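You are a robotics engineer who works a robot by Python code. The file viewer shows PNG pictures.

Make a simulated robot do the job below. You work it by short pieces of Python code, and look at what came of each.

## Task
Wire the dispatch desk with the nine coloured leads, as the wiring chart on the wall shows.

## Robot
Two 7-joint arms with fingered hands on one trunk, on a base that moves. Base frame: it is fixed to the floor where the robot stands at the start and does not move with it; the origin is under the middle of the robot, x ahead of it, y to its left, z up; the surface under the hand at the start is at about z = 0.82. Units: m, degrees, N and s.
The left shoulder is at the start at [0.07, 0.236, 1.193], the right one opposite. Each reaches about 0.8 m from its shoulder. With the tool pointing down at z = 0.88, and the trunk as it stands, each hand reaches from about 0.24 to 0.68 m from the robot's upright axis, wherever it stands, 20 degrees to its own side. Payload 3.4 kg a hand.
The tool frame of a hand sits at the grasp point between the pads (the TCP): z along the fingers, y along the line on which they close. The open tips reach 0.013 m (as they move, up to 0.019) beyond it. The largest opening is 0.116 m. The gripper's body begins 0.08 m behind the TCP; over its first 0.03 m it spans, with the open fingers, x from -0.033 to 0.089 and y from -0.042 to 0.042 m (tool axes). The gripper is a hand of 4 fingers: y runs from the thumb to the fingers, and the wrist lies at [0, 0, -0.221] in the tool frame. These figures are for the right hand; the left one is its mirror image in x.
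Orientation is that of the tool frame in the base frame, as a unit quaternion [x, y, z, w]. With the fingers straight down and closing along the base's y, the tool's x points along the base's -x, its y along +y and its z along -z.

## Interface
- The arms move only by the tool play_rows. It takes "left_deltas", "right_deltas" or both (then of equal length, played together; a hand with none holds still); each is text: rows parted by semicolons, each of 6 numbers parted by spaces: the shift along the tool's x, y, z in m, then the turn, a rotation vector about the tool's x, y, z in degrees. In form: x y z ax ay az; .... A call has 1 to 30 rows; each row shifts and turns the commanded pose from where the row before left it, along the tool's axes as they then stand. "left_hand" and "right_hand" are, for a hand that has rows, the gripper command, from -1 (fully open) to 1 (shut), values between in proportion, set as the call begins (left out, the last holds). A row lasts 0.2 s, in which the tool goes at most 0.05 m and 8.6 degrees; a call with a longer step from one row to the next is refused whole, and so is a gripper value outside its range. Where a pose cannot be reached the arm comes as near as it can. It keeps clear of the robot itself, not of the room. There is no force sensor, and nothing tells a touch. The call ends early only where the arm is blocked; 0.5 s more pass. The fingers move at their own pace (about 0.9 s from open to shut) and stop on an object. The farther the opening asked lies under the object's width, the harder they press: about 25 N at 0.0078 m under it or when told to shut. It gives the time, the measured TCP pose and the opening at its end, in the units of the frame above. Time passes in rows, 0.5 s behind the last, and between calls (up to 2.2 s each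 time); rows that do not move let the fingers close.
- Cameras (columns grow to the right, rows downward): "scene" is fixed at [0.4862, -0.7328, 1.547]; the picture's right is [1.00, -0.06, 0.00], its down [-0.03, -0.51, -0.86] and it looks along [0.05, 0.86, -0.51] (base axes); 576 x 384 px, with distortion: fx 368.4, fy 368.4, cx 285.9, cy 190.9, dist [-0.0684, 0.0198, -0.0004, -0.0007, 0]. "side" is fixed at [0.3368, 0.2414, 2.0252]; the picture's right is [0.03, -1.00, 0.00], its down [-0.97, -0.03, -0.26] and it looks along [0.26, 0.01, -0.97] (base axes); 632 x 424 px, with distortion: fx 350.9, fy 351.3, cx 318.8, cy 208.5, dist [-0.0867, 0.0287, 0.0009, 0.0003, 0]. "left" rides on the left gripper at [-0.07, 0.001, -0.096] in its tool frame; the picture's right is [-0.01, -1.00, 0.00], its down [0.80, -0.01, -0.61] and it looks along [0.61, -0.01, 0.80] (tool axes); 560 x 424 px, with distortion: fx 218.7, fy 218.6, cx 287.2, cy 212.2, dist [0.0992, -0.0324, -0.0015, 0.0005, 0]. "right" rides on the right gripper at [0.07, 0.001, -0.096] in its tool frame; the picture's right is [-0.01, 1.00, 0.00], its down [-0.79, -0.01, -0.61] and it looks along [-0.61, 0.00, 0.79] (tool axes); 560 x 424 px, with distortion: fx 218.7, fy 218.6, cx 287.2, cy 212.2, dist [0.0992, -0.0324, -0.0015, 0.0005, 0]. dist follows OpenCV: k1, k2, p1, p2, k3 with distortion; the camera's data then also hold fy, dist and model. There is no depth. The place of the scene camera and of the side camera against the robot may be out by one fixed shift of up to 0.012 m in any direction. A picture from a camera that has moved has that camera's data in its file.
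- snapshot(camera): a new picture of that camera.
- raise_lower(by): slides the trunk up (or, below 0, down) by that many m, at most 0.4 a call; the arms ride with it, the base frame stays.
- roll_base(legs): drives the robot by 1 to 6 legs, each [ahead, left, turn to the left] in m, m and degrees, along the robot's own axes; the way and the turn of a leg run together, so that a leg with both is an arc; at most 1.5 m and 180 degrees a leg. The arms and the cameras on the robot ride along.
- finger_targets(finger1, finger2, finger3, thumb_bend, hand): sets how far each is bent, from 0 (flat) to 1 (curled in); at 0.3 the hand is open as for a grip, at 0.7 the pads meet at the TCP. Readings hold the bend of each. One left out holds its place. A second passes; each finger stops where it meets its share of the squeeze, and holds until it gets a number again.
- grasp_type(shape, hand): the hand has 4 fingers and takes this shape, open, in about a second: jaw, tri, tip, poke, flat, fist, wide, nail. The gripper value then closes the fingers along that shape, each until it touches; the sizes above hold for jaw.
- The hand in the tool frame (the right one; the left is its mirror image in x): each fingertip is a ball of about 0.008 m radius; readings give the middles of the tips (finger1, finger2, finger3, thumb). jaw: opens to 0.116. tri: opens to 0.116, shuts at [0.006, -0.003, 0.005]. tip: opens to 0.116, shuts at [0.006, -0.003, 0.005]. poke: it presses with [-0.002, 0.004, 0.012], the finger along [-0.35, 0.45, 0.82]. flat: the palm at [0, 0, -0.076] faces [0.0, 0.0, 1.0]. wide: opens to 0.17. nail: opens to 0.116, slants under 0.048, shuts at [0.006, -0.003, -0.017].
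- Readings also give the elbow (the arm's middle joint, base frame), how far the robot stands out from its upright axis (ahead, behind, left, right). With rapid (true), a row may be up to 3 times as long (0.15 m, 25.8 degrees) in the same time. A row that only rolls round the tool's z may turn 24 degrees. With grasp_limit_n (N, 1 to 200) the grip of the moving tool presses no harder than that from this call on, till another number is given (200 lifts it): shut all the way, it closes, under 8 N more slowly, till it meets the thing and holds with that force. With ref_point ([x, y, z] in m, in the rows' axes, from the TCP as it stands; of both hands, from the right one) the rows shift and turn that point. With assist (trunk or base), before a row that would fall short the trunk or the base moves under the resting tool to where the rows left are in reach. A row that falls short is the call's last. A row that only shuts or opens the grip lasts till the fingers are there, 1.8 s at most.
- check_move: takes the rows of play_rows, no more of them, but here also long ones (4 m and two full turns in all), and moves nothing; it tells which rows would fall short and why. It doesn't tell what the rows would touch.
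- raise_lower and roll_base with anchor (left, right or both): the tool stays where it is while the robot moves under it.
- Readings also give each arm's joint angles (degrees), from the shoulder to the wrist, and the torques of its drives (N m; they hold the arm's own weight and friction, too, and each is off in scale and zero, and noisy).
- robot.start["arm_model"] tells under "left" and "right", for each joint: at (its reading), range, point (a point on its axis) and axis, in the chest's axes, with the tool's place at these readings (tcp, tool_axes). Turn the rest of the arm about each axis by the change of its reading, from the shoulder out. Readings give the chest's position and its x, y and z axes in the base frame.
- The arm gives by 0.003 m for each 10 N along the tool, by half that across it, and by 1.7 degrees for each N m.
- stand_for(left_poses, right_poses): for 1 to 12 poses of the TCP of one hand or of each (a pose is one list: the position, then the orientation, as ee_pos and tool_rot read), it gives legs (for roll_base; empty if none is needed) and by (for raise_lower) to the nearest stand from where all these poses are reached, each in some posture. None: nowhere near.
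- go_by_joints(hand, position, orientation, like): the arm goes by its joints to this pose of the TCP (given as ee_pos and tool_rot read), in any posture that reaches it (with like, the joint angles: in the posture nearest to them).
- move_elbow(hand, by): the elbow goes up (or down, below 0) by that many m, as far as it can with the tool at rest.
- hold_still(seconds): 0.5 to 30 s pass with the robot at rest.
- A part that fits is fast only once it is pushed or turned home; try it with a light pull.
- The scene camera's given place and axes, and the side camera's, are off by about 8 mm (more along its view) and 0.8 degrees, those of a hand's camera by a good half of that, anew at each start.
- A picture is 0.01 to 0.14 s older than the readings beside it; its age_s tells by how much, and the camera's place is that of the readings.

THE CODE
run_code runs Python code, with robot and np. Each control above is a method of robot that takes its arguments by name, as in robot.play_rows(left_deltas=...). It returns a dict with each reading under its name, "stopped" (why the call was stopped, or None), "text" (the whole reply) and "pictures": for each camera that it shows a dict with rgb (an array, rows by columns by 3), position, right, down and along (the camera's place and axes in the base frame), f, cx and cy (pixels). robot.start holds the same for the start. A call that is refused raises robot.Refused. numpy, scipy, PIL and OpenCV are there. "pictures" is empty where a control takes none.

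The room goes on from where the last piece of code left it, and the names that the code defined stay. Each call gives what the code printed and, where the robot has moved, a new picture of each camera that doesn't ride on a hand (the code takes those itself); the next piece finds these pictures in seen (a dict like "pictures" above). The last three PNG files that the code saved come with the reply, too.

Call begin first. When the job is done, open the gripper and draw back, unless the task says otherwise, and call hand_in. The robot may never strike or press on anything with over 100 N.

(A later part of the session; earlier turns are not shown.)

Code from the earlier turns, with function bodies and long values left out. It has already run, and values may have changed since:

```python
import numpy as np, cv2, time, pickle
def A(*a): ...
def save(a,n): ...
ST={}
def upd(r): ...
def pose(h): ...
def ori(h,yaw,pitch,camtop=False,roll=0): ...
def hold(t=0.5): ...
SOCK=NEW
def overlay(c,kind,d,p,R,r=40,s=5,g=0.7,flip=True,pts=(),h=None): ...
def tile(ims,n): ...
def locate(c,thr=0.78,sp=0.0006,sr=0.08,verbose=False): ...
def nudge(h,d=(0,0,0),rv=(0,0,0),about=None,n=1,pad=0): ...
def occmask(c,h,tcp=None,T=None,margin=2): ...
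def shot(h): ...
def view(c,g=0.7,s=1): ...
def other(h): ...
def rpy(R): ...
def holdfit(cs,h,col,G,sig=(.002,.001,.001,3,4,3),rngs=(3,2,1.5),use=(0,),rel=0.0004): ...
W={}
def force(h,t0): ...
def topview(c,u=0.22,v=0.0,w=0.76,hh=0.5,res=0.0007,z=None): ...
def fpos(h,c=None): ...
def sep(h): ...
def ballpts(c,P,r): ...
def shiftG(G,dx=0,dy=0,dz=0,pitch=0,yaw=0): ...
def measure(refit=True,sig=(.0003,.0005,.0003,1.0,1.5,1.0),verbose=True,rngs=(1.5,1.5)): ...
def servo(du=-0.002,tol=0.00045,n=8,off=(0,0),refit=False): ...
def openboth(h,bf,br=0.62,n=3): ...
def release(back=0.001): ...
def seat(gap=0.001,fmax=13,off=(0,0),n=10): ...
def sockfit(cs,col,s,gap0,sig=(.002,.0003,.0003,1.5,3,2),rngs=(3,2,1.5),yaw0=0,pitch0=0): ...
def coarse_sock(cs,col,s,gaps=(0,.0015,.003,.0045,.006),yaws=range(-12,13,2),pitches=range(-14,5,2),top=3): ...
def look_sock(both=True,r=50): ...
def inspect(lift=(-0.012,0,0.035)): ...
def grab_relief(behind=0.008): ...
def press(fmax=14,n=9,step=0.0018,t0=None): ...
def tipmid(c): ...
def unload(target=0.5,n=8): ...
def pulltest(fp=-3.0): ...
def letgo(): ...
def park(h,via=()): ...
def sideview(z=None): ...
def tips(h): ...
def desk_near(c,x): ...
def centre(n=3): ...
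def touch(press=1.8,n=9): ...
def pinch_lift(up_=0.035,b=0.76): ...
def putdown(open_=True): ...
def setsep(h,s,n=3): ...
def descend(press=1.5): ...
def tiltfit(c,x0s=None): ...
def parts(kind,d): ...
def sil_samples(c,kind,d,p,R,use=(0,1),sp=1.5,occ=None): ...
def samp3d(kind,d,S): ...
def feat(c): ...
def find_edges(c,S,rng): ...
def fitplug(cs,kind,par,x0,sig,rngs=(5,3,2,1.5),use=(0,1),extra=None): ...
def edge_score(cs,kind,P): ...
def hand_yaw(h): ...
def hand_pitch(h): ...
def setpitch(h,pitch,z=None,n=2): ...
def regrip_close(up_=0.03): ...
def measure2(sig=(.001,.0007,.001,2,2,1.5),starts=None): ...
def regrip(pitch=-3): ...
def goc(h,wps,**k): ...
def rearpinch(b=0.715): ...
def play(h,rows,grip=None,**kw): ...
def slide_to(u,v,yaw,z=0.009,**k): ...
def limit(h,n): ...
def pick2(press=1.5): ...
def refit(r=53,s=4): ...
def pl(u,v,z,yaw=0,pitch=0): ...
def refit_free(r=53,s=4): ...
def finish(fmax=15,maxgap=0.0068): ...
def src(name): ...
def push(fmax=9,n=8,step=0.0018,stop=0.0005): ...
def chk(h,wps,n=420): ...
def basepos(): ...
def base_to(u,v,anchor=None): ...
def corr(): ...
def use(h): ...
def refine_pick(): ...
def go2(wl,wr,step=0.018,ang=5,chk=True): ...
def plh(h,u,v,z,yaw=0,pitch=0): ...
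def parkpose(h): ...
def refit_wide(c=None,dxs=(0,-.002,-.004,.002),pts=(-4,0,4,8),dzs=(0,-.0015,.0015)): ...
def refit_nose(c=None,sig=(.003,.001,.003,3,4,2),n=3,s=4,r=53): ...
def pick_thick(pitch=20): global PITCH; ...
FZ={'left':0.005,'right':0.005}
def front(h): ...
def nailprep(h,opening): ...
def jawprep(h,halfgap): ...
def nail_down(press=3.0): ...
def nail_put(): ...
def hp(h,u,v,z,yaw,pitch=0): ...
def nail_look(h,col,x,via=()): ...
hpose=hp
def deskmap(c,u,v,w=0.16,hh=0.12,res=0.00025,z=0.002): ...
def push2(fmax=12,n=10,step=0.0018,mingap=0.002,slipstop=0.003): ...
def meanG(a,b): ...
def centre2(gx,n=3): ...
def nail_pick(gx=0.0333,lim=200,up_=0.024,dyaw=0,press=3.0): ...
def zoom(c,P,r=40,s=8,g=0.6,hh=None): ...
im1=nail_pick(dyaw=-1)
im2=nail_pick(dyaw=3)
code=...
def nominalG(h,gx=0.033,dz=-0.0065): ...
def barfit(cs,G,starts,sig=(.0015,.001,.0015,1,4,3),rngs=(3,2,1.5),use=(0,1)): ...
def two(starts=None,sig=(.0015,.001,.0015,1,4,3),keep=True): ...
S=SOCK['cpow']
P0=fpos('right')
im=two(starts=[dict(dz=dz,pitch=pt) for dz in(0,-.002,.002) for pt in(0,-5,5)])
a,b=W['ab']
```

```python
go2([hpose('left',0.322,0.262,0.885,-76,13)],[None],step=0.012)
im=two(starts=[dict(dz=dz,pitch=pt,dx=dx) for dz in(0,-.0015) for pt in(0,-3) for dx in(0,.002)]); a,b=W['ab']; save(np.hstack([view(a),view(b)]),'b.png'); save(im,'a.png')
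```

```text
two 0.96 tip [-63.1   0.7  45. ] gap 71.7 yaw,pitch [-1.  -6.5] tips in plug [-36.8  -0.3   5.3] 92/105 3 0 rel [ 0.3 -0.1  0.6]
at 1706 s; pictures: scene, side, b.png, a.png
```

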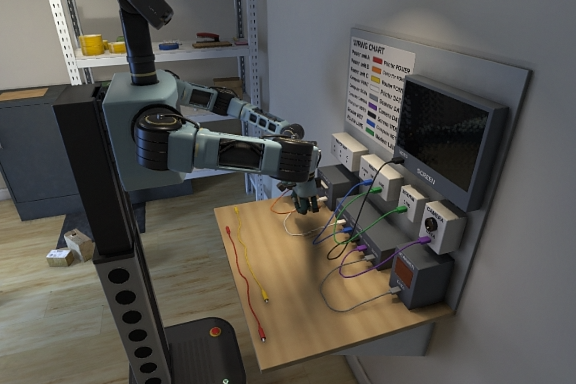

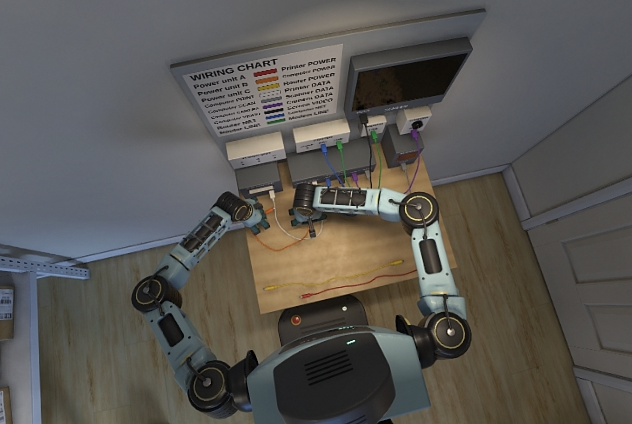

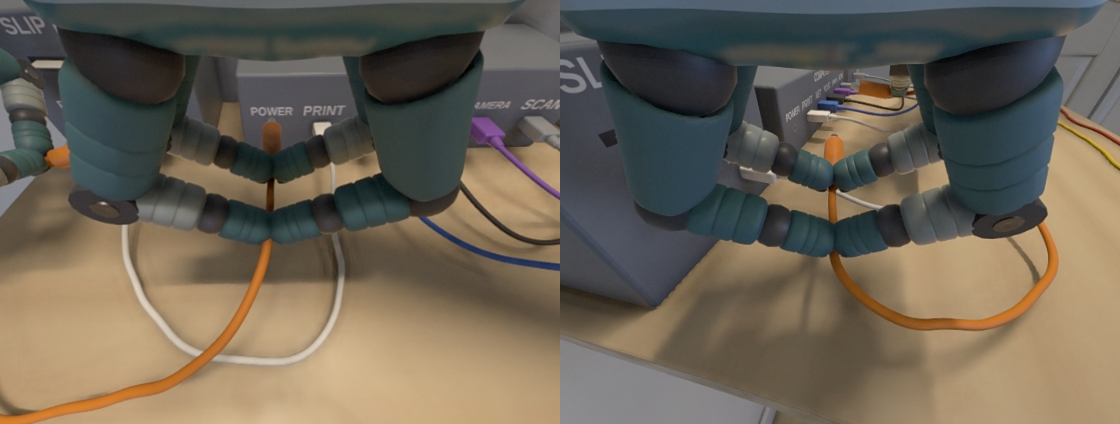

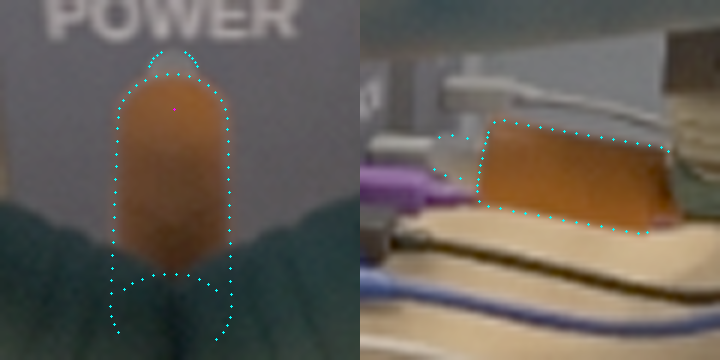

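```python
GRIPX=0.037
go2([hpose('left',0.325,0.258,0.88,-68,14)],[pl(S[0]-0.05,S[1],S[2]+0.012)],step=0.012)
go2([None],[pl(S[0]-0.02,S[1],S[2])],step=0.01)
im0=two(starts=[dict()],sig=(.0007,.0007,.0007,1,2,2))
m=servo(du=-0.003,n=10)
im=two(starts=[dict()],sig=(.0007,.0007,.0007,1,2,2),keep=False); a,b=W['ab']; save(np.hstack([view(a),view(b)]),'b.png'); save(np.vstack([im0,im]),'a.png')
```

```text
two 0.73 tip [-12.    0.5  -0.4] gap 20.7 yaw,pitch [0.2 0.2] tips in plug [-36.9  -0.5   5. ] 49/79 2 0 rel [ 0.3 -0.   0.3]
servo [[-12.0, 0.5, -0.4], [-3.2, -0.4, -0.1]]
tip [-3.3 -0.4 -0.1] gap 12.0 ypr [ 0.1  0.3 -0.1] dG [-0.1  0.   0.   0.  -0.  -0.1] 28/38 2 
two 0.74 tip [-3.2 -0.4 -0.2] gap 11.9 yaw,pitch [0.  0.9] tips in plug [-37.   -0.6   4.8] 53/75 2 0 rel [0.3 0.  0.4]
at 1711 s; pictures: scene, side, b.png, a.png
```

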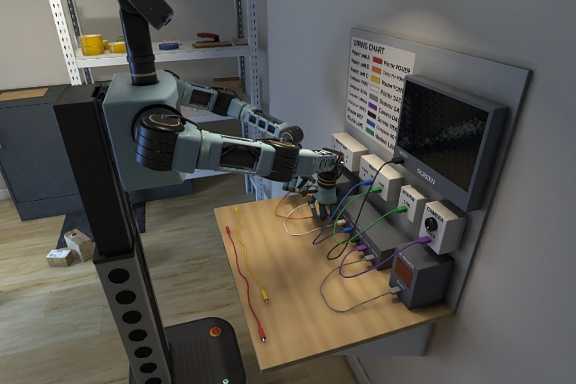

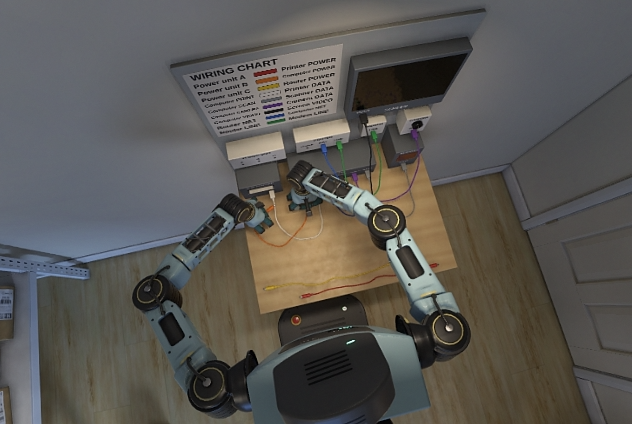

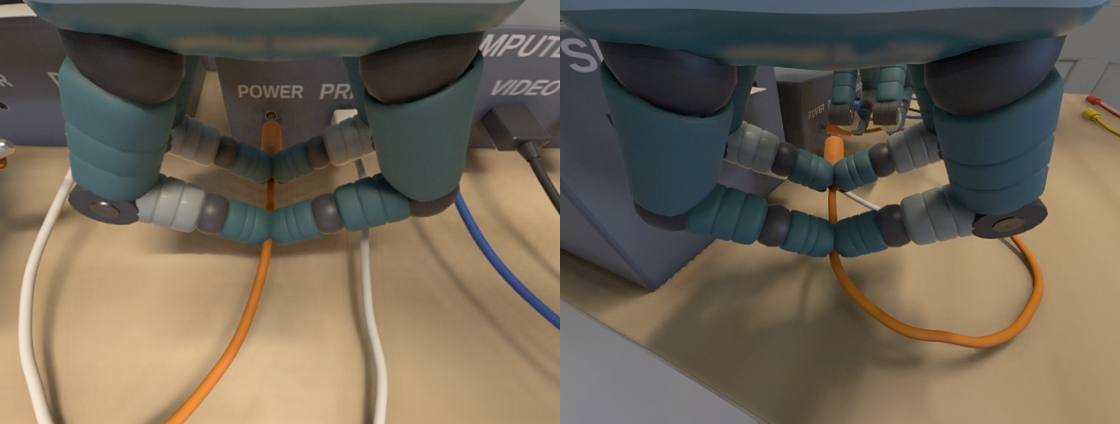

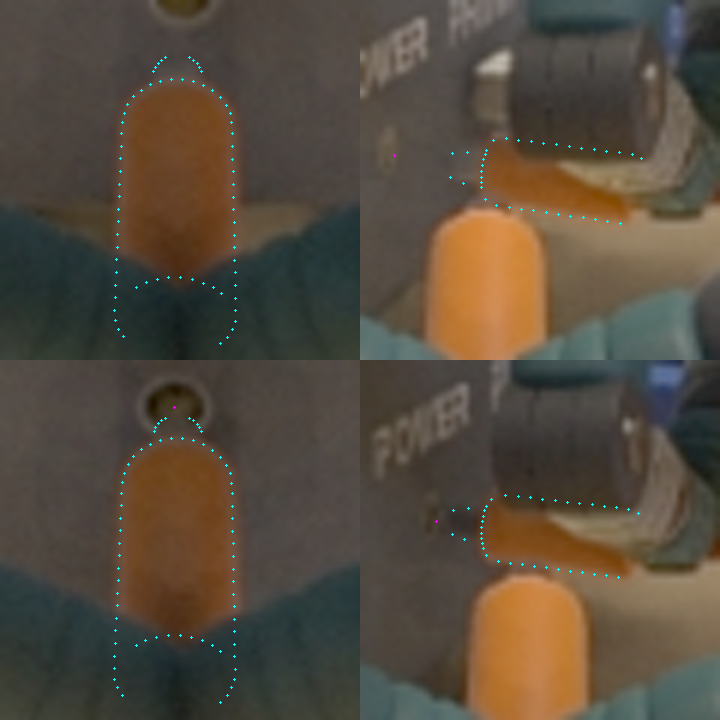

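```python
code='''
def push3(fmax=8,n=10,step=0.0016,fresh=True,dz=0.0):
    h=W['h']; S=SOCK[W['s']]; ims=[]
    if fresh:
        W['t0']=A(ST[h+'_joint torques']); m=measure(refit=False,verbose=False); W['ref']=fpos(h,m['c'])-A(0,m['tip'][1],m['tip'][2]-dz); W['g0']=(m['gap'],W['ref'][0])
    d=fpos(h,locate(shot(h)))-W['ref']
    for i in range(n):
        e=-0.6*d*(np.abs(d)>0.0005)
        nudge(h,(step,e[1],e[2]),pad=1); F=force(h,W['t0'])
        ims.append(cv2.resize(two(starts=[dict(),dict(dx=-0.0015),dict(dx=-0.0015,pitch=-3)],sig=(.0015,.0007,.0007,1,3,3)),(480,240))); t=W['tw']
        P=fpos(h,W['ab'][0]); d=P-W['ref']; print('     hand gap %.1f off'%((W['g0'][0]-(P[0]-W['g0'][1]))*1e3),(d[1:]*1e3).round(1),'F',F.round(1),'sep %.1f'%(sep(h)*1e3))
        if F[0]>fmax or t['gap']<0.0003 or np.abs(rpy(t['R'])[:2]).max()>9: break
    return tile(ims,3) if len(ims)>3 else np.hstack(ims)
'''
open('lib53.py','w').write(code); exec(code)
save(push3(fmax=7,n=9),'a.png')
```

```text
two 0.76 tip [-0.8 -0.5 -0.4] gap 9.5 yaw,pitch [-0.2  1.1] tips in plug [-37.   -0.6   4.7] 57/76 2 0 rel [0.3 0.  0.4]
     hand gap 9.6 off [-0.4 -0.2] F [-0.3  0.2 -1.1] sep 11.7
two 0.73 tip [ 0.7 -0.3 -0.6] gap 8.0 yaw,pitch [-0.1  1.4] tips in plug [-36.9  -0.8   4.5] 51/77 2 0 rel [0.4 0.1 0.3]
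     hand gap 7.9 off [-0.4 -0.4] F [-0.1 -0.3  0.3] sep 11.7
two 0.69 tip [ 2.1 -0.2 -0.5] gap 6.6 yaw,pitch [-1.1  1.2] tips in plug [-36.8  -0.8   4.4] 45/75 2 0 rel [0.3 0.1 0.2]
     hand gap 6.5 off [ 0.5 -0.5] F [ 2.3  0.1 -0.7] sep 11.7
two 0.71 tip [ 2.6 -0.3 -0.7] gap 6.1 yaw,pitch [-1.7  1.1] tips in plug [-36.9  -0.9   4.3] 47/77 2 0 rel [0.2 0.  0.2]
     hand gap 6.0 off [ 0.7 -0.8] F [2.6 0.2 0.1] sep 11.7
two 0.75 tip [ 4.3 -0.4 -0.9] gap 4.4 yaw,pitch [-0.9  2.2] tips in plug [-37.4  -1.    4.4] 53/77 2 0 rel [ 0.1  0.1 -0. ]
     hand gap 4.8 off [-0.1 -0.1] F [ 4.8 -0.3  1. ] sep 11.7
two 0.73 tip [ 5.5 -0.2 -1.3] gap 3.2 yaw,pitch [-1.   2.4] tips in plug [-37.8  -1.    4.4] 48/78 2 0 rel [ 0.2  0.1 -0. ]
     hand gap 3.9 off [ 0.2 -0.3] F [ 6.9 -0.5  1.8] sep 11.7
two 0.73 tip [ 5.4 -0.3 -0.7] gap 3.3 yaw,pitch [-0.9  1.2] tips in plug [-36.9  -1.    4.4] 49/75 2 0 rel [-0.1  0.1 -0.3]
     hand gap 3.2 off [ 0.  -0.6] F [10.  -0.1  0.2] sep 11.7
at 1716 s; pictures: scene, side, a.png
```

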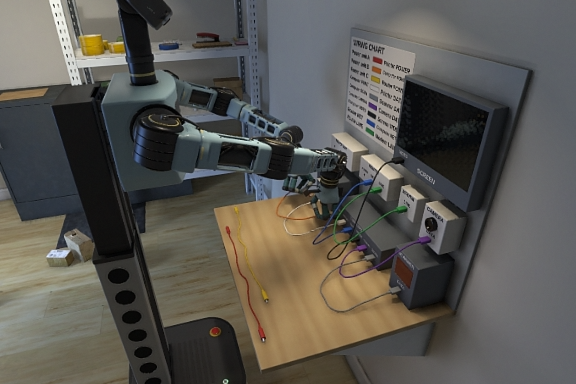

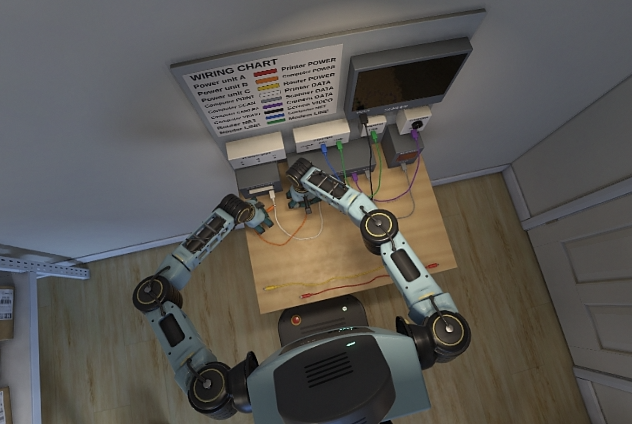

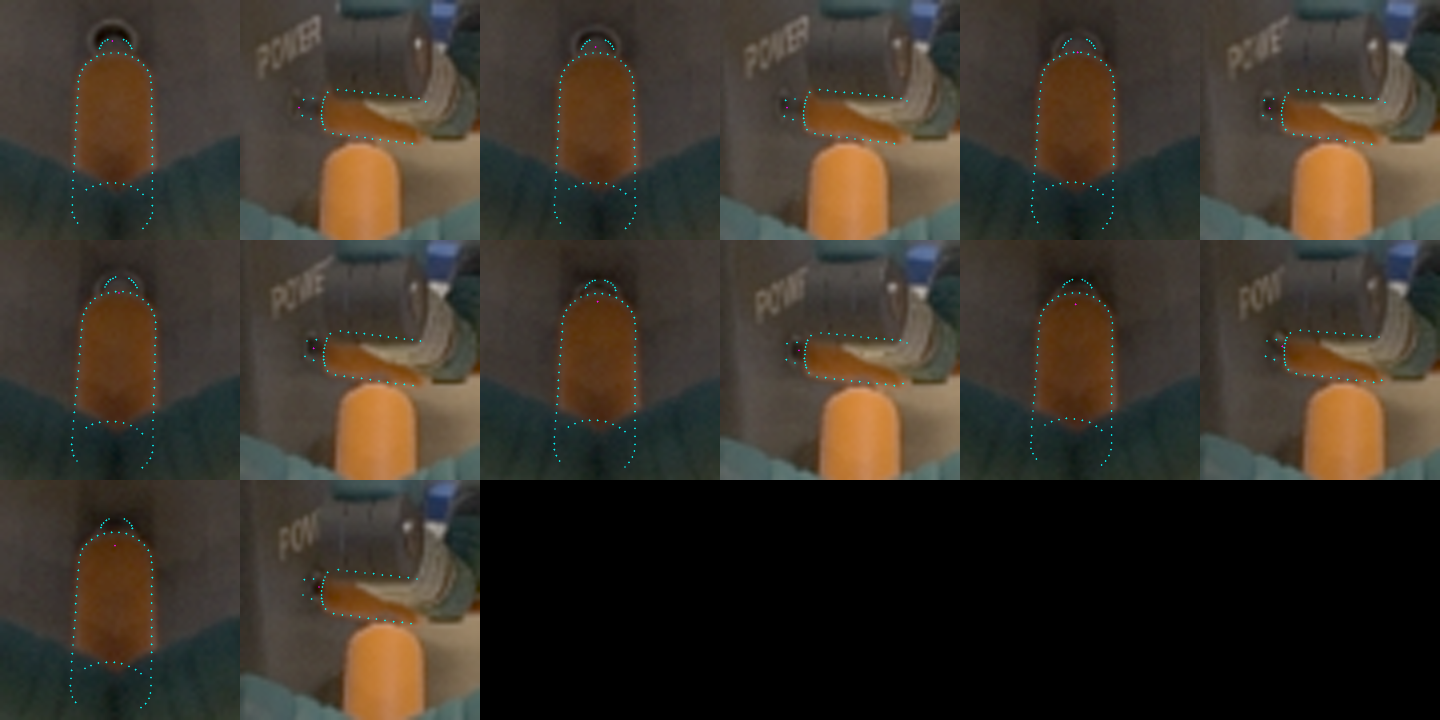

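```python
save(push3(fmax=15,n=6,fresh=False),'a.png')
```

```text
two 0.73 tip [ 6.2 -0.3 -0.5] gap 2.5 yaw,pitch [-1.   1.3] tips in plug [-36.7  -1.    4.5] 47/73 2 0 rel [-0.2  0.  -0.3]
     hand gap 2.3 off [ 0.1 -0.3] F [12.2 -0.3 -0.2] sep 11.7
two 0.74 tip [ 8.8 -0.2 -0.4] gap -0.1 yaw,pitch [-0.8  1.8] tips in plug [-36.4  -0.9   4.6] 45/72 2 0 rel [-0.1  0.1 -0.4]
     hand gap -0.7 off [0.1 0.3] F [ 8.9 -0.6  0. ] sep 11.7
at 1717 s; pictures: scene, side, a.png
```

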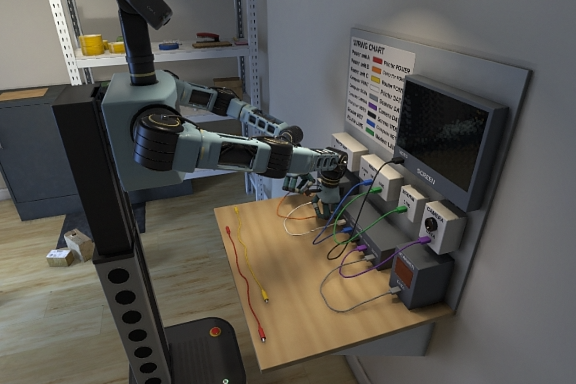

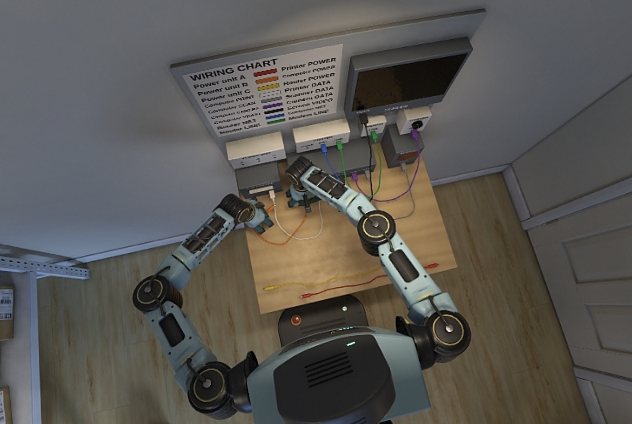

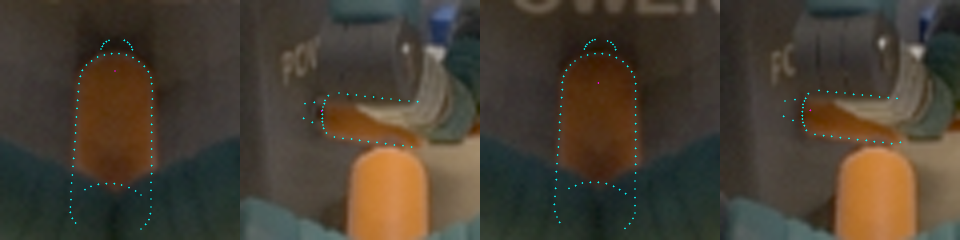

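```python
code='''
def seat_and_leave(fmax=14.5):
    h=W['h']; S=SOCK[W['s']]
    def tu():
        c=locate(shot(h)); return (fpos(h,c)[0]-S[0])*1e3
    for i in range(5):
        F=force(h,W['t0'])[0]; print('  seat u %.1f F %.1f'%(tu(),F))
        if F>fmax: break
        nudge(h,(0.0013,0,0),pad=1)
    unload(); u0=tu(); F=unload(-4); print('pull: u %.1f -> %.1f at F %.1f'%(u0,tu(),F))
    for i in range(7):
        nudge(h,(0.0018,0,0),pad=1); F=force(h,W['t0'])[0]
        if F>10: break
    print('pressed again: u %.1f F %.1f'%(tu(),F)); unload(1.5)
    play(h,[np.zeros(6)],grip=1-2*0.02/0.116); hold(); nudge(h,(-0.004,0,0),pad=1); nudge(h,(-0.008,0,0.032),n=4); hold()
    a=locate(shot(h)); b=locate(shot(other(h))); b['occ']=b['occ']|occmask(b,h,a['tcp'],a['tips'],margin=0); cs=[a,b]
    x,q,P=sockfit([a],W['col'],W['s'],0,rngs=(2,1.5,1.5)); print('own view: gap %.1f'%(x[0]*1e3),x[3:].round(1),q)
    x,q,P=sockfit(cs,W['col'],W['s'],0,rngs=(2,1.5,1.5)); print('two views: gap %.1f'%(x[0]*1e3),x[3:].round(1),q)
    return np.hstack([overlay(a,'bar',P[2],*P[:2],r=30,s=6,g=0.6),overlay(b,'bar',P[2],*P[:2],r=30,s=6,g=0.6)])
'''
open('lib54.py','w').write(code); exec(code)
save(seat_and_leave(),'a.png'); print(ST['left_fingertips'])
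```

```text
seat u -36.2 F 8.9
  seat u -35.3 F 10.2
  seat u -35.0 F 16.4
pull: u -35.5 -> -35.7 at F -5.0
pressed again: u -35.2 F 11.2
own view: gap -0.4 [-0.   1.8  1.3] {'n': 64, 'good': 46, 'med': 0.19}
two views: gap -0.0 [-0.1  2.4  1.3] {'n': 105, 'good': 63, 'med': 0.27}
[[-0.0185, 0.0066, -0.0168], [0.0186, 0.0068, -0.0179], [0.0188, -0.0072, -0.0184], [-0.0188, -0.0052, -0.0168]]
at 1727 s; pictures: scene, side, a.png
```

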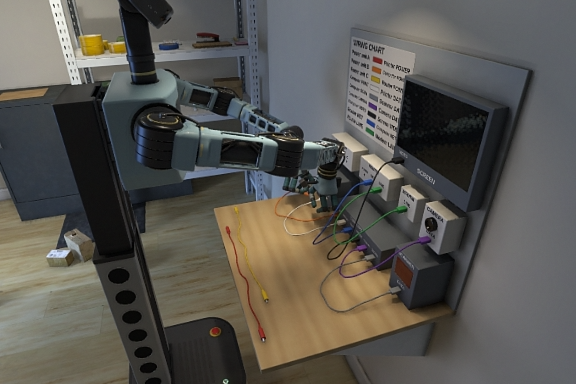

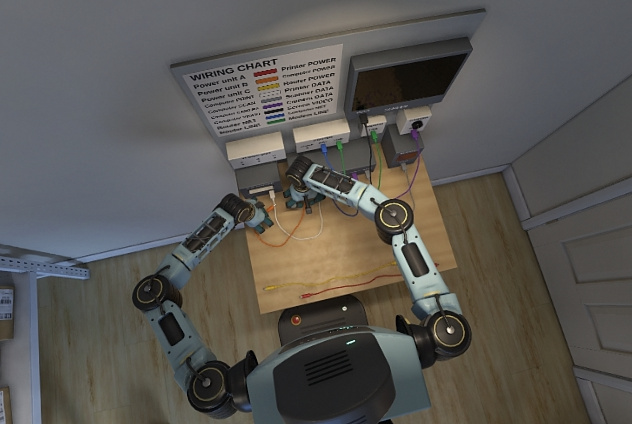

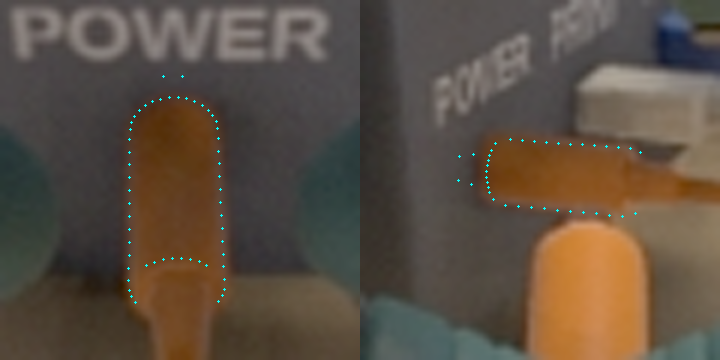

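```python
use('left'); h='left'; W['s']='B'; S=SOCK['B']; o='right'
p,R=pose(o)
go2([hpose('left',0.29,0.30,0.93,-30,5),hpose('left',0.29,0.28,1.0,-5,0),hpose('left',0.345,0.24,1.04,0,0)],
    [(p+A(-0.02,-0.005,0.04),ori(o,0,0)),(A(0.27,0.07,1.0),ori(o,25,10)),(A(0.30,0.07,1.05),ori(o,55,20))],step=0.015)
upd(robot.grasp_type(shape='jaw',hand=o)); play(o,[np.zeros(6)],grip=-0.2); FZ[o]=0.005
goc(o,[(A(0.36,0.095,1.035),ori(o,82,25))],step=0.015,ang=5); hold()
W['G']=nominalG(h,gx=0.036,dz=-0.006)
im=two(starts=[dict(dz=dz,pitch=pt,dx=dx) for dz in(0,-.002) for pt in(0,-5,5) for dx in(0,-.002)]); a,b=W['ab']; save(np.hstack([view(a),view(b)]),'b.png'); save(im,'a.png')
```

```text
two 0.90 tip [-63.4   9.8  16.6] gap 72.1 yaw,pitch [-1.2 -0.7] tips in plug [-35.2   0.    8.1] 67/88 3 1 rel [0.1 0.  0.1]
at 1738 s; pictures: scene, side, b.png, a.png
```

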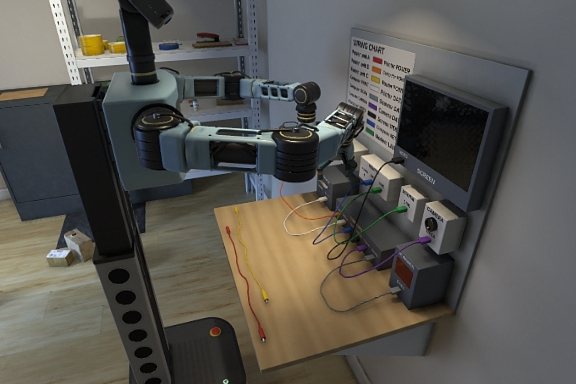

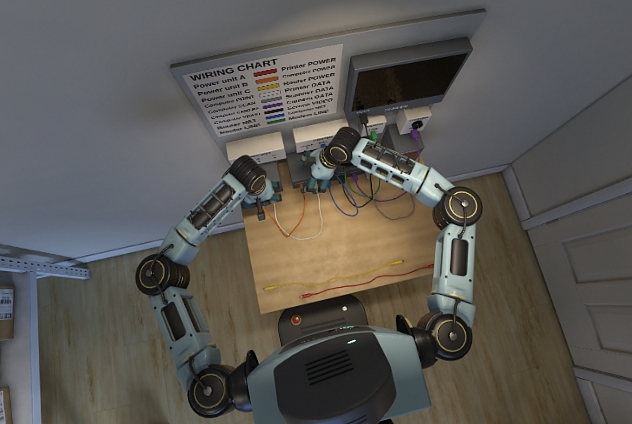

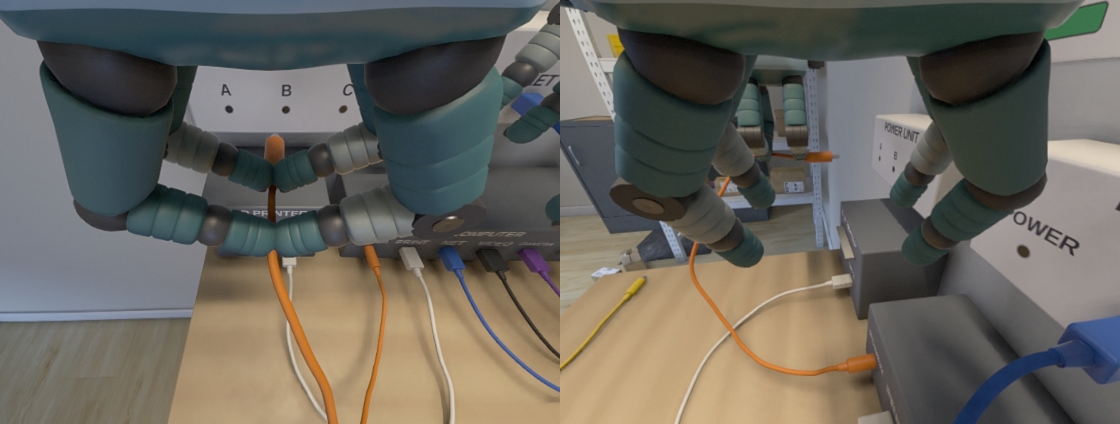

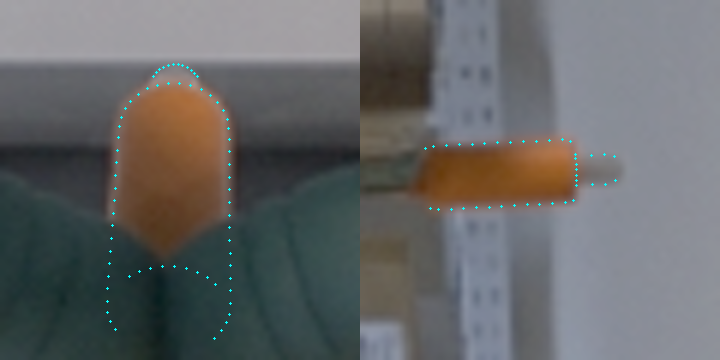

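```python
goc(h,[pl(S[0]-0.02,S[1],S[2])],step=0.01); hold()
im0=two(starts=[dict()],sig=(.0007,.0007,.0007,1,2,2))
m=servo(du=-0.003,n=10)
im=two(starts=[dict()],sig=(.0007,.0007,.0007,1,2,2),keep=False); save(np.vstack([im0,im]),'b.png')
if np.abs(W['tw']['tip'][1:]).max()<0.0009: save(push3(fmax=13,n=12),'a.png')
```

```text
two 0.97 tip [-11.5   0.1  -0.4] gap 20.2 yaw,pitch [0.7 0.8] tips in plug [-35.5   0.    7.9] 60/71 1 1 rel [0.1 0.  0.2]
servo [[-11.5, 0.1, -0.4], [-3.9, -1.0, -1.1], [-2.9, -0.1, 0.2]]
tip [-2.9 -0.1  0.2] gap 11.6 ypr [0.6 0.8 0.5] dG [ 0.   0.   0.   0.   0.  -0.1] 28/28 2 
two 0.95 tip [-3.  -0.1  0.2] gap 11.7 yaw,pitch [0.6 0.9] tips in plug [-35.4   0.    7.8] 64/67 2 1 rel [0.1 0.1 0.2]
two 0.96 tip [-1.1  0.6  0.3] gap 9.8 yaw,pitch [0.7 1.2] tips in plug [-35.6   0.    7.7] 59/65 2 1 rel [0.1 0.  0.2]
     hand gap 9.8 off [0.5 0.5] F [ 0.4 -0.7 -0.1] sep 14.3
two 0.93 tip [-0.3  0.   0.1] gap 9.0 yaw,pitch [1.6 1.9] tips in plug [-35.5  -0.1   7.7] 51/64 2 1 rel [ 0.2 -0.   0.2]
     hand gap 8.8 off [-0.8  0.7] F [ 2.8 -1.4 -0.8] sep 14.3
two 0.97 tip [0.9 0.1 0.3] gap 7.8 yaw,pitch [1.3 1. ] tips in plug [-35.5  -0.    7.7] 52/64 2 1 rel [ 0.2 -0.   0.1]
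     hand gap 7.7 off [-0.5  0.2] F [ 4.3 -1.4 -1.6] sep 12.2
two 0.95 tip [2.1 0.1 0.2] gap 6.6 yaw,pitch [1.2 1.5] tips in plug [-35.8  -0.1   7.8] 52/64 2 1 rel [0.1 0.  0.1]
     hand gap 6.9 off [-0.5  0.5] F [ 6.1 -1.7  0.2] sep 12.2
two 0.95 tip [3.  0.1 0.2] gap 5.7 yaw,pitch [0.6 1.2] tips in plug [-35.3  -0.1   7.6] 50/63 1 1 rel [0. 0. 0.]
     hand gap 5.5 off [0.1 0.2] F [ 9.5 -2.1 -2.2] sep 12.2
two 0.96 tip [3.6 0.1 0.3] gap 5.1 yaw,pitch [0.6 1.6] tips in plug [-35.6  -0.1   7.8] 49/62 1 1 rel [ 0.2 -0.   0.1]
     hand gap 5.1 off [0.1 0.7] F [11.2 -1.8  0.3] sep 12.2
two 0.97 tip [4.5 0.2 0.1] gap 4.2 yaw,pitch [0.2 1.6] tips in plug [-35.7  -0.    7.9] 50/61 1 1 rel [0. 0. 0.]
     hand gap 4.3 off [0.4 0.7] F [14.2 -3.  -1.4] sep 12.2
at 1746 s; pictures: scene, side, b.png, a.png
```

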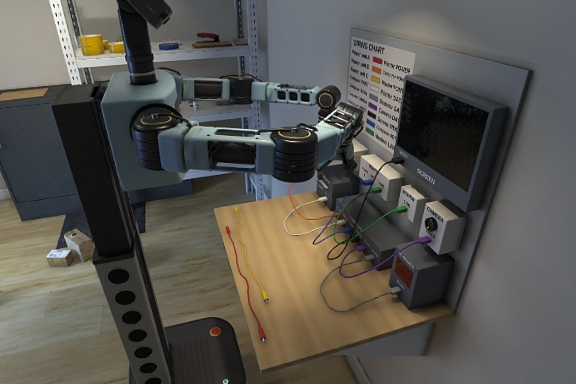

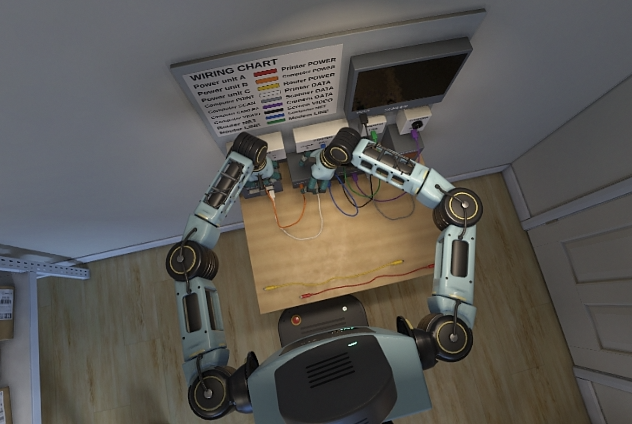

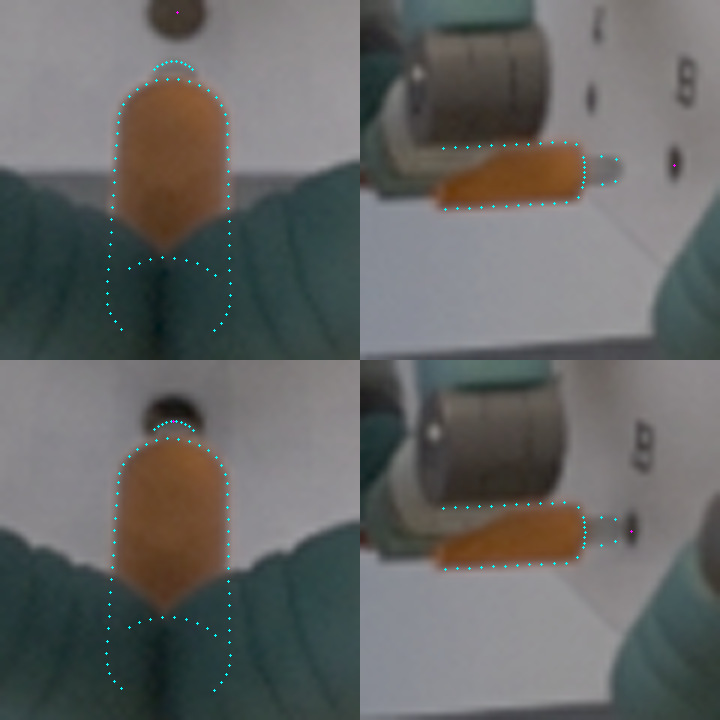

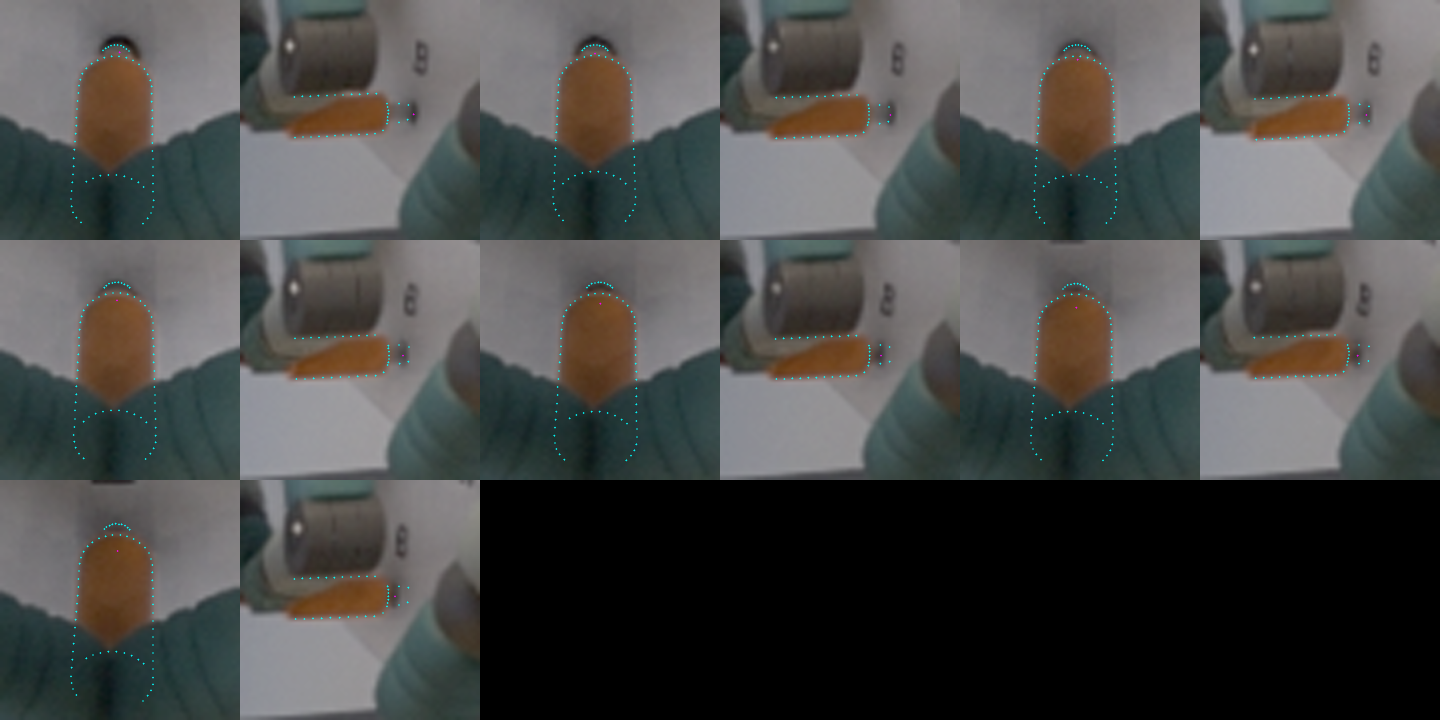

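```python
save(push3(fmax=19.5,n=6,fresh=False),'a.png')
```

```text
two 0.98 tip [7.3 0.1 0.3] gap 1.4 yaw,pitch [0.2 0.1] tips in plug [-35.   -0.1   7.9] 50/63 1 1 rel [ 0.1 -0.   0. ]
     hand gap 1.0 off [ 0.3 -0.3] F [12.3 -3.3 -0.9] sep 12.2
two 0.97 tip [8.7 0.1 0.1] gap 0.0 yaw,pitch [0.6 0.9] tips in plug [-36.   -0.1   8.2] 50/60 1 1 rel [ 0.1 -0.   0.1]
     hand gap 0.5 off [-0.   0.4] F [11.5 -3.2 -0.5] sep 12.2
at 1748 s; pictures: scene, side, a.png
```

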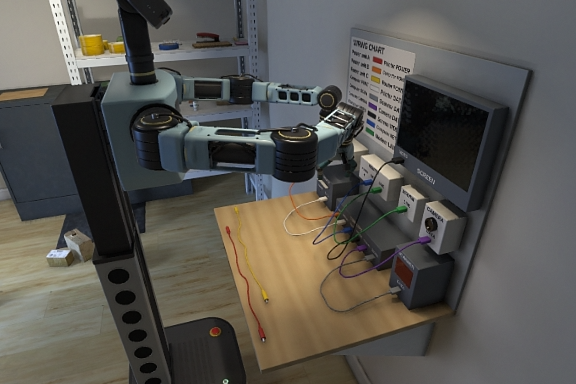

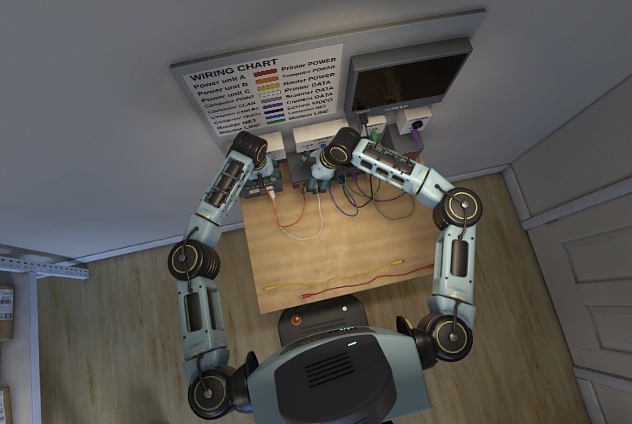

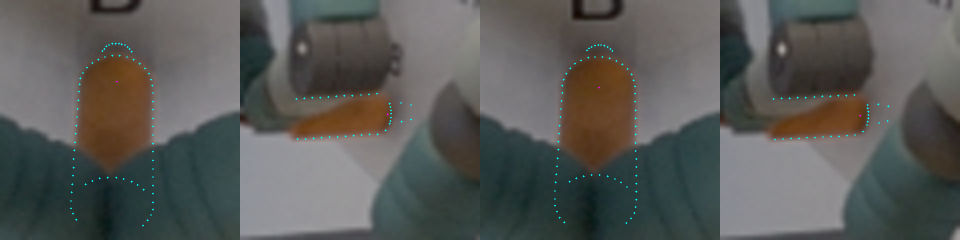

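```python
save(seat_and_leave(fmax=17),'a.png')
p,R=pose('left'); q,Q=pose('right')
go2([(p+A(-0.07,0.02,0.015),R),(A(0.22,0.42,1.06),ori('left',20,5))],[(q+A(-0.07,-0.01,0.015),Q),(A(0.2,-0.08,1.06),ori('right',20,10))],step=0.025,ang=6)
go2([None],[(A(0.18,-0.28,1.06),ori('right',-30,5))],step=0.03,ang=7)
base_to(-0.30,0.0)
save(topview(sideview(),v=0.02,w=0.8),'b.png')
```

```text
seat u -35.9 F 11.5
  seat u -35.9 F 11.7
  seat u -35.7 F 17.6
pull: u -35.8 -> -35.8 at F -3.8
pressed again: u -35.7 F 13.5
own view: gap -0.5 [ 0.   1.  -0.4] {'n': 62, 'good': 54, 'med': 0.12}
two views: gap -0.5 [-0.   1.2 -0.3] {'n': 98, 'good': 92, 'med': 0.14}
right err [-0.0047 -0.0036  0.0022] [ 0.1091 -0.0168 -0.0395]
base [-0.299   0.0011 -0.1   ]
at 1768 s; pictures: scene, side, a.png, b.png
```

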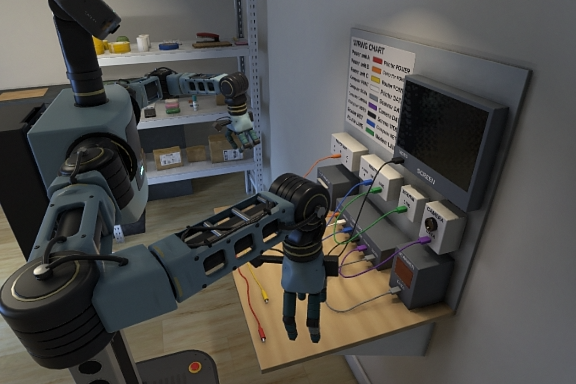

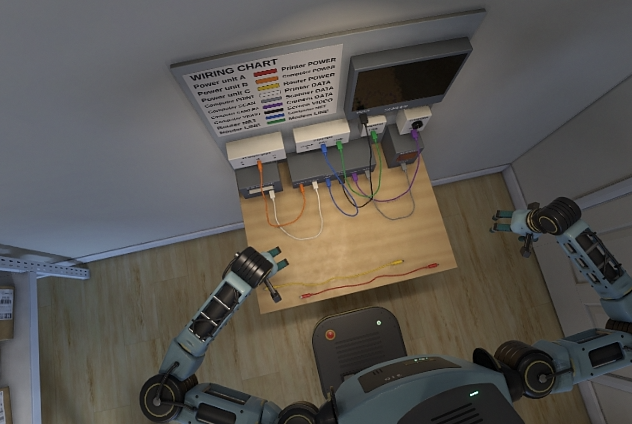

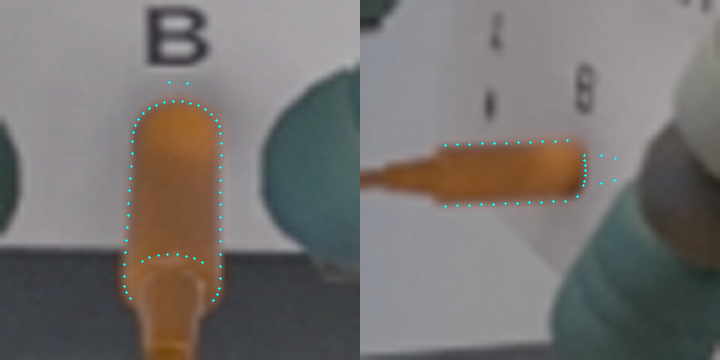

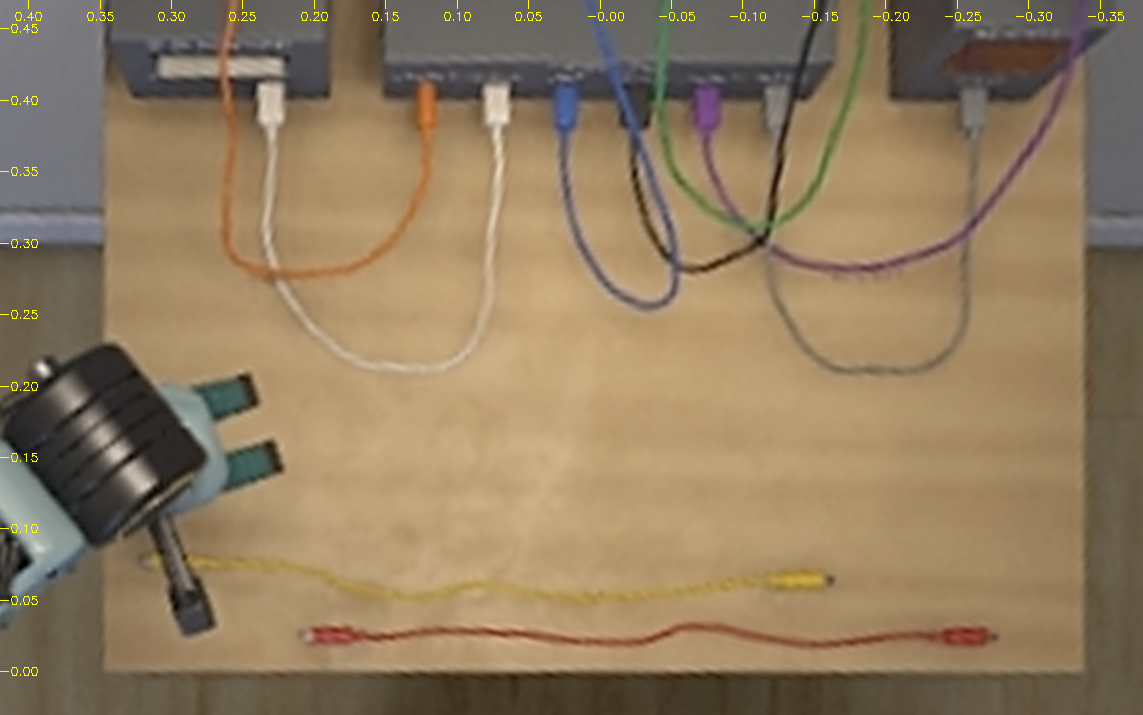

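```python
base_to(-0.30,0.07)
for h in('left','right'): nailprep(h,0.017)
im1=nail_look('right','yellow',A(0.065,-0.156,-90))
im2=nail_look('left','yellow',A(0.078,0.312,88))
save(np.vstack([im1,im2]),'a.png')
```

```text
base [-0.3008  0.0707  0.3   ]
refined 0.91 [  0.0677  -0.1586 -89.8247] {'n': 74, 'good': 73, 'med': 0.14}
refined 0.87 [ 0.0809  0.3058 87.6048] {'n': 80, 'good': 76, 'med': 0.18}
at 1785 s; pictures: scene, side, a.png
```

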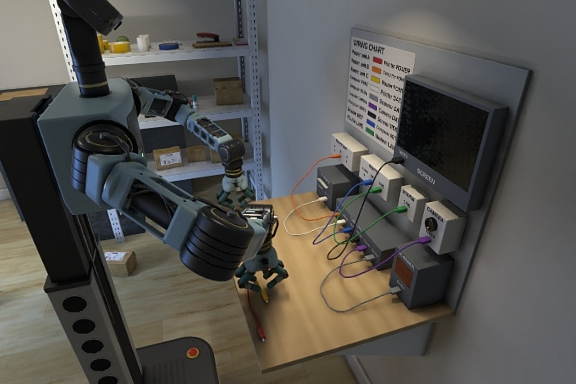

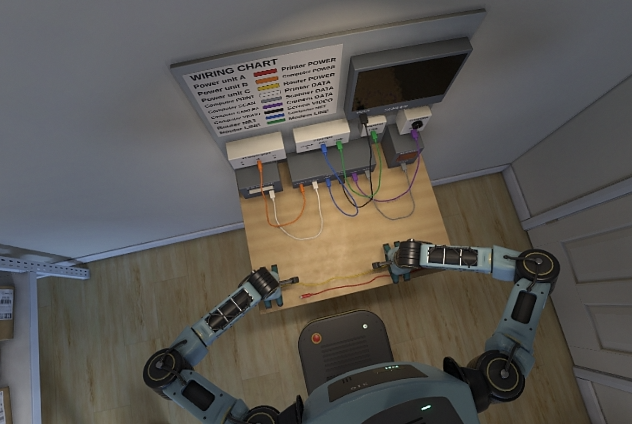

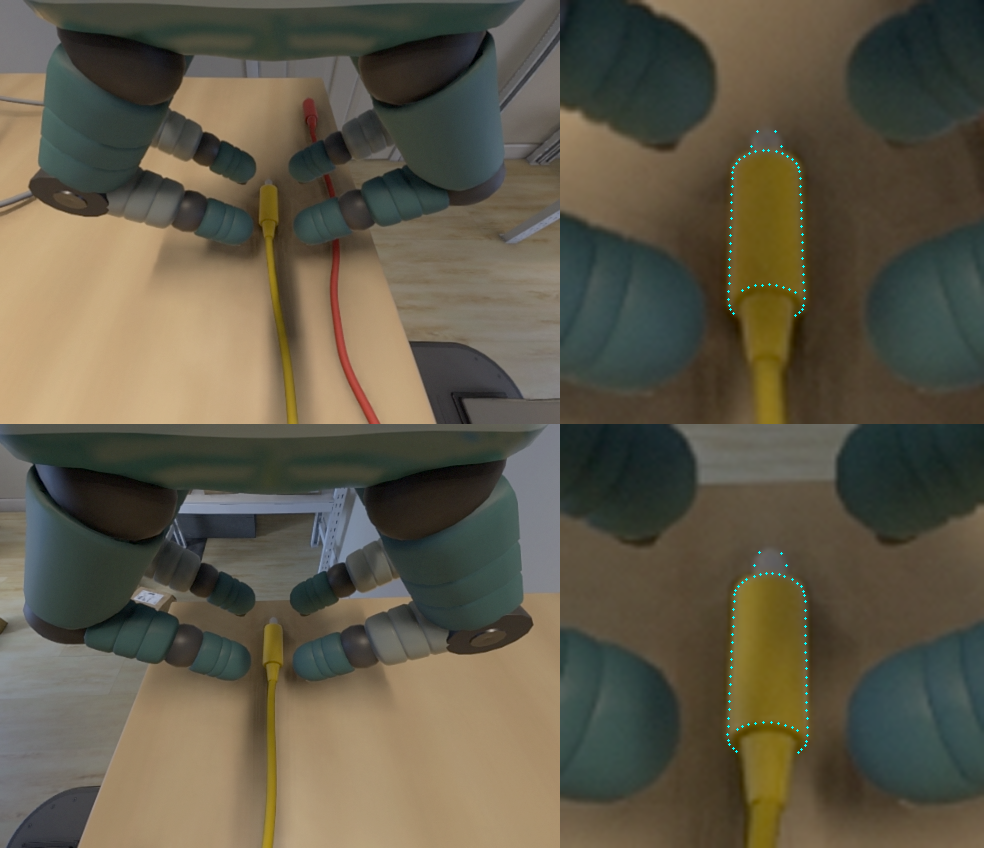

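```python
use('right'); im1=nail_pick(dyaw=4)
use('left'); W['look']=shot('left'); refine_pick(); im2=nail_pick(dyaw=-1)
save(np.vstack([im1,im2]),'a.png')
```

```text
centre: tips in plug [-32.9  -0.2   5.2] yaw -89.9 0.79
touch: z 6.5 [ 0.7  1.  -3.3]
centre: tips in plug [-33.9   0.2   0.7] yaw -89.3 0.81
shut [[0.0189, 0.0064, -0.0171], [-0.0191, 0.0068, -0.0195], [-0.0188, -0.006, -0.0178], [0.0195, -0.004, -0.0162]]
lifted [[0.0194, 0.0068, -0.0163], [-0.0191, 0.0068, -0.0195], [-0.0188, -0.006, -0.0178], [0.0188, -0.0057, -0.0156]]
refined 0.31 [ 0.0799  0.3093 86.7822] {'n': 78, 'good': 28, 'med': 0.05}
centre: tips in plug [-33.2  -1.8   6.1] yaw 85.4 0.17
touch: z 8.4 [-0.2  0.7 -5.6]
centre: tips in plug [-32.8  -4.4   2.6] yaw 81.3 0.36
shut [[-0.0188, 0.0106, -0.0198], [0.0188, 0.0064, -0.0187], [0.0195, -0.0052, -0.0185], [-0.0193, -0.0005, -0.019]]
lifted [[-0.0188, 0.0106, -0.0198], [0.0197, 0.0069, -0.0172], [0.0192, -0.0056, -0.018], [-0.0193, -0.0005, -0.019]]
at 1804 s; pictures: scene, side, a.png
```

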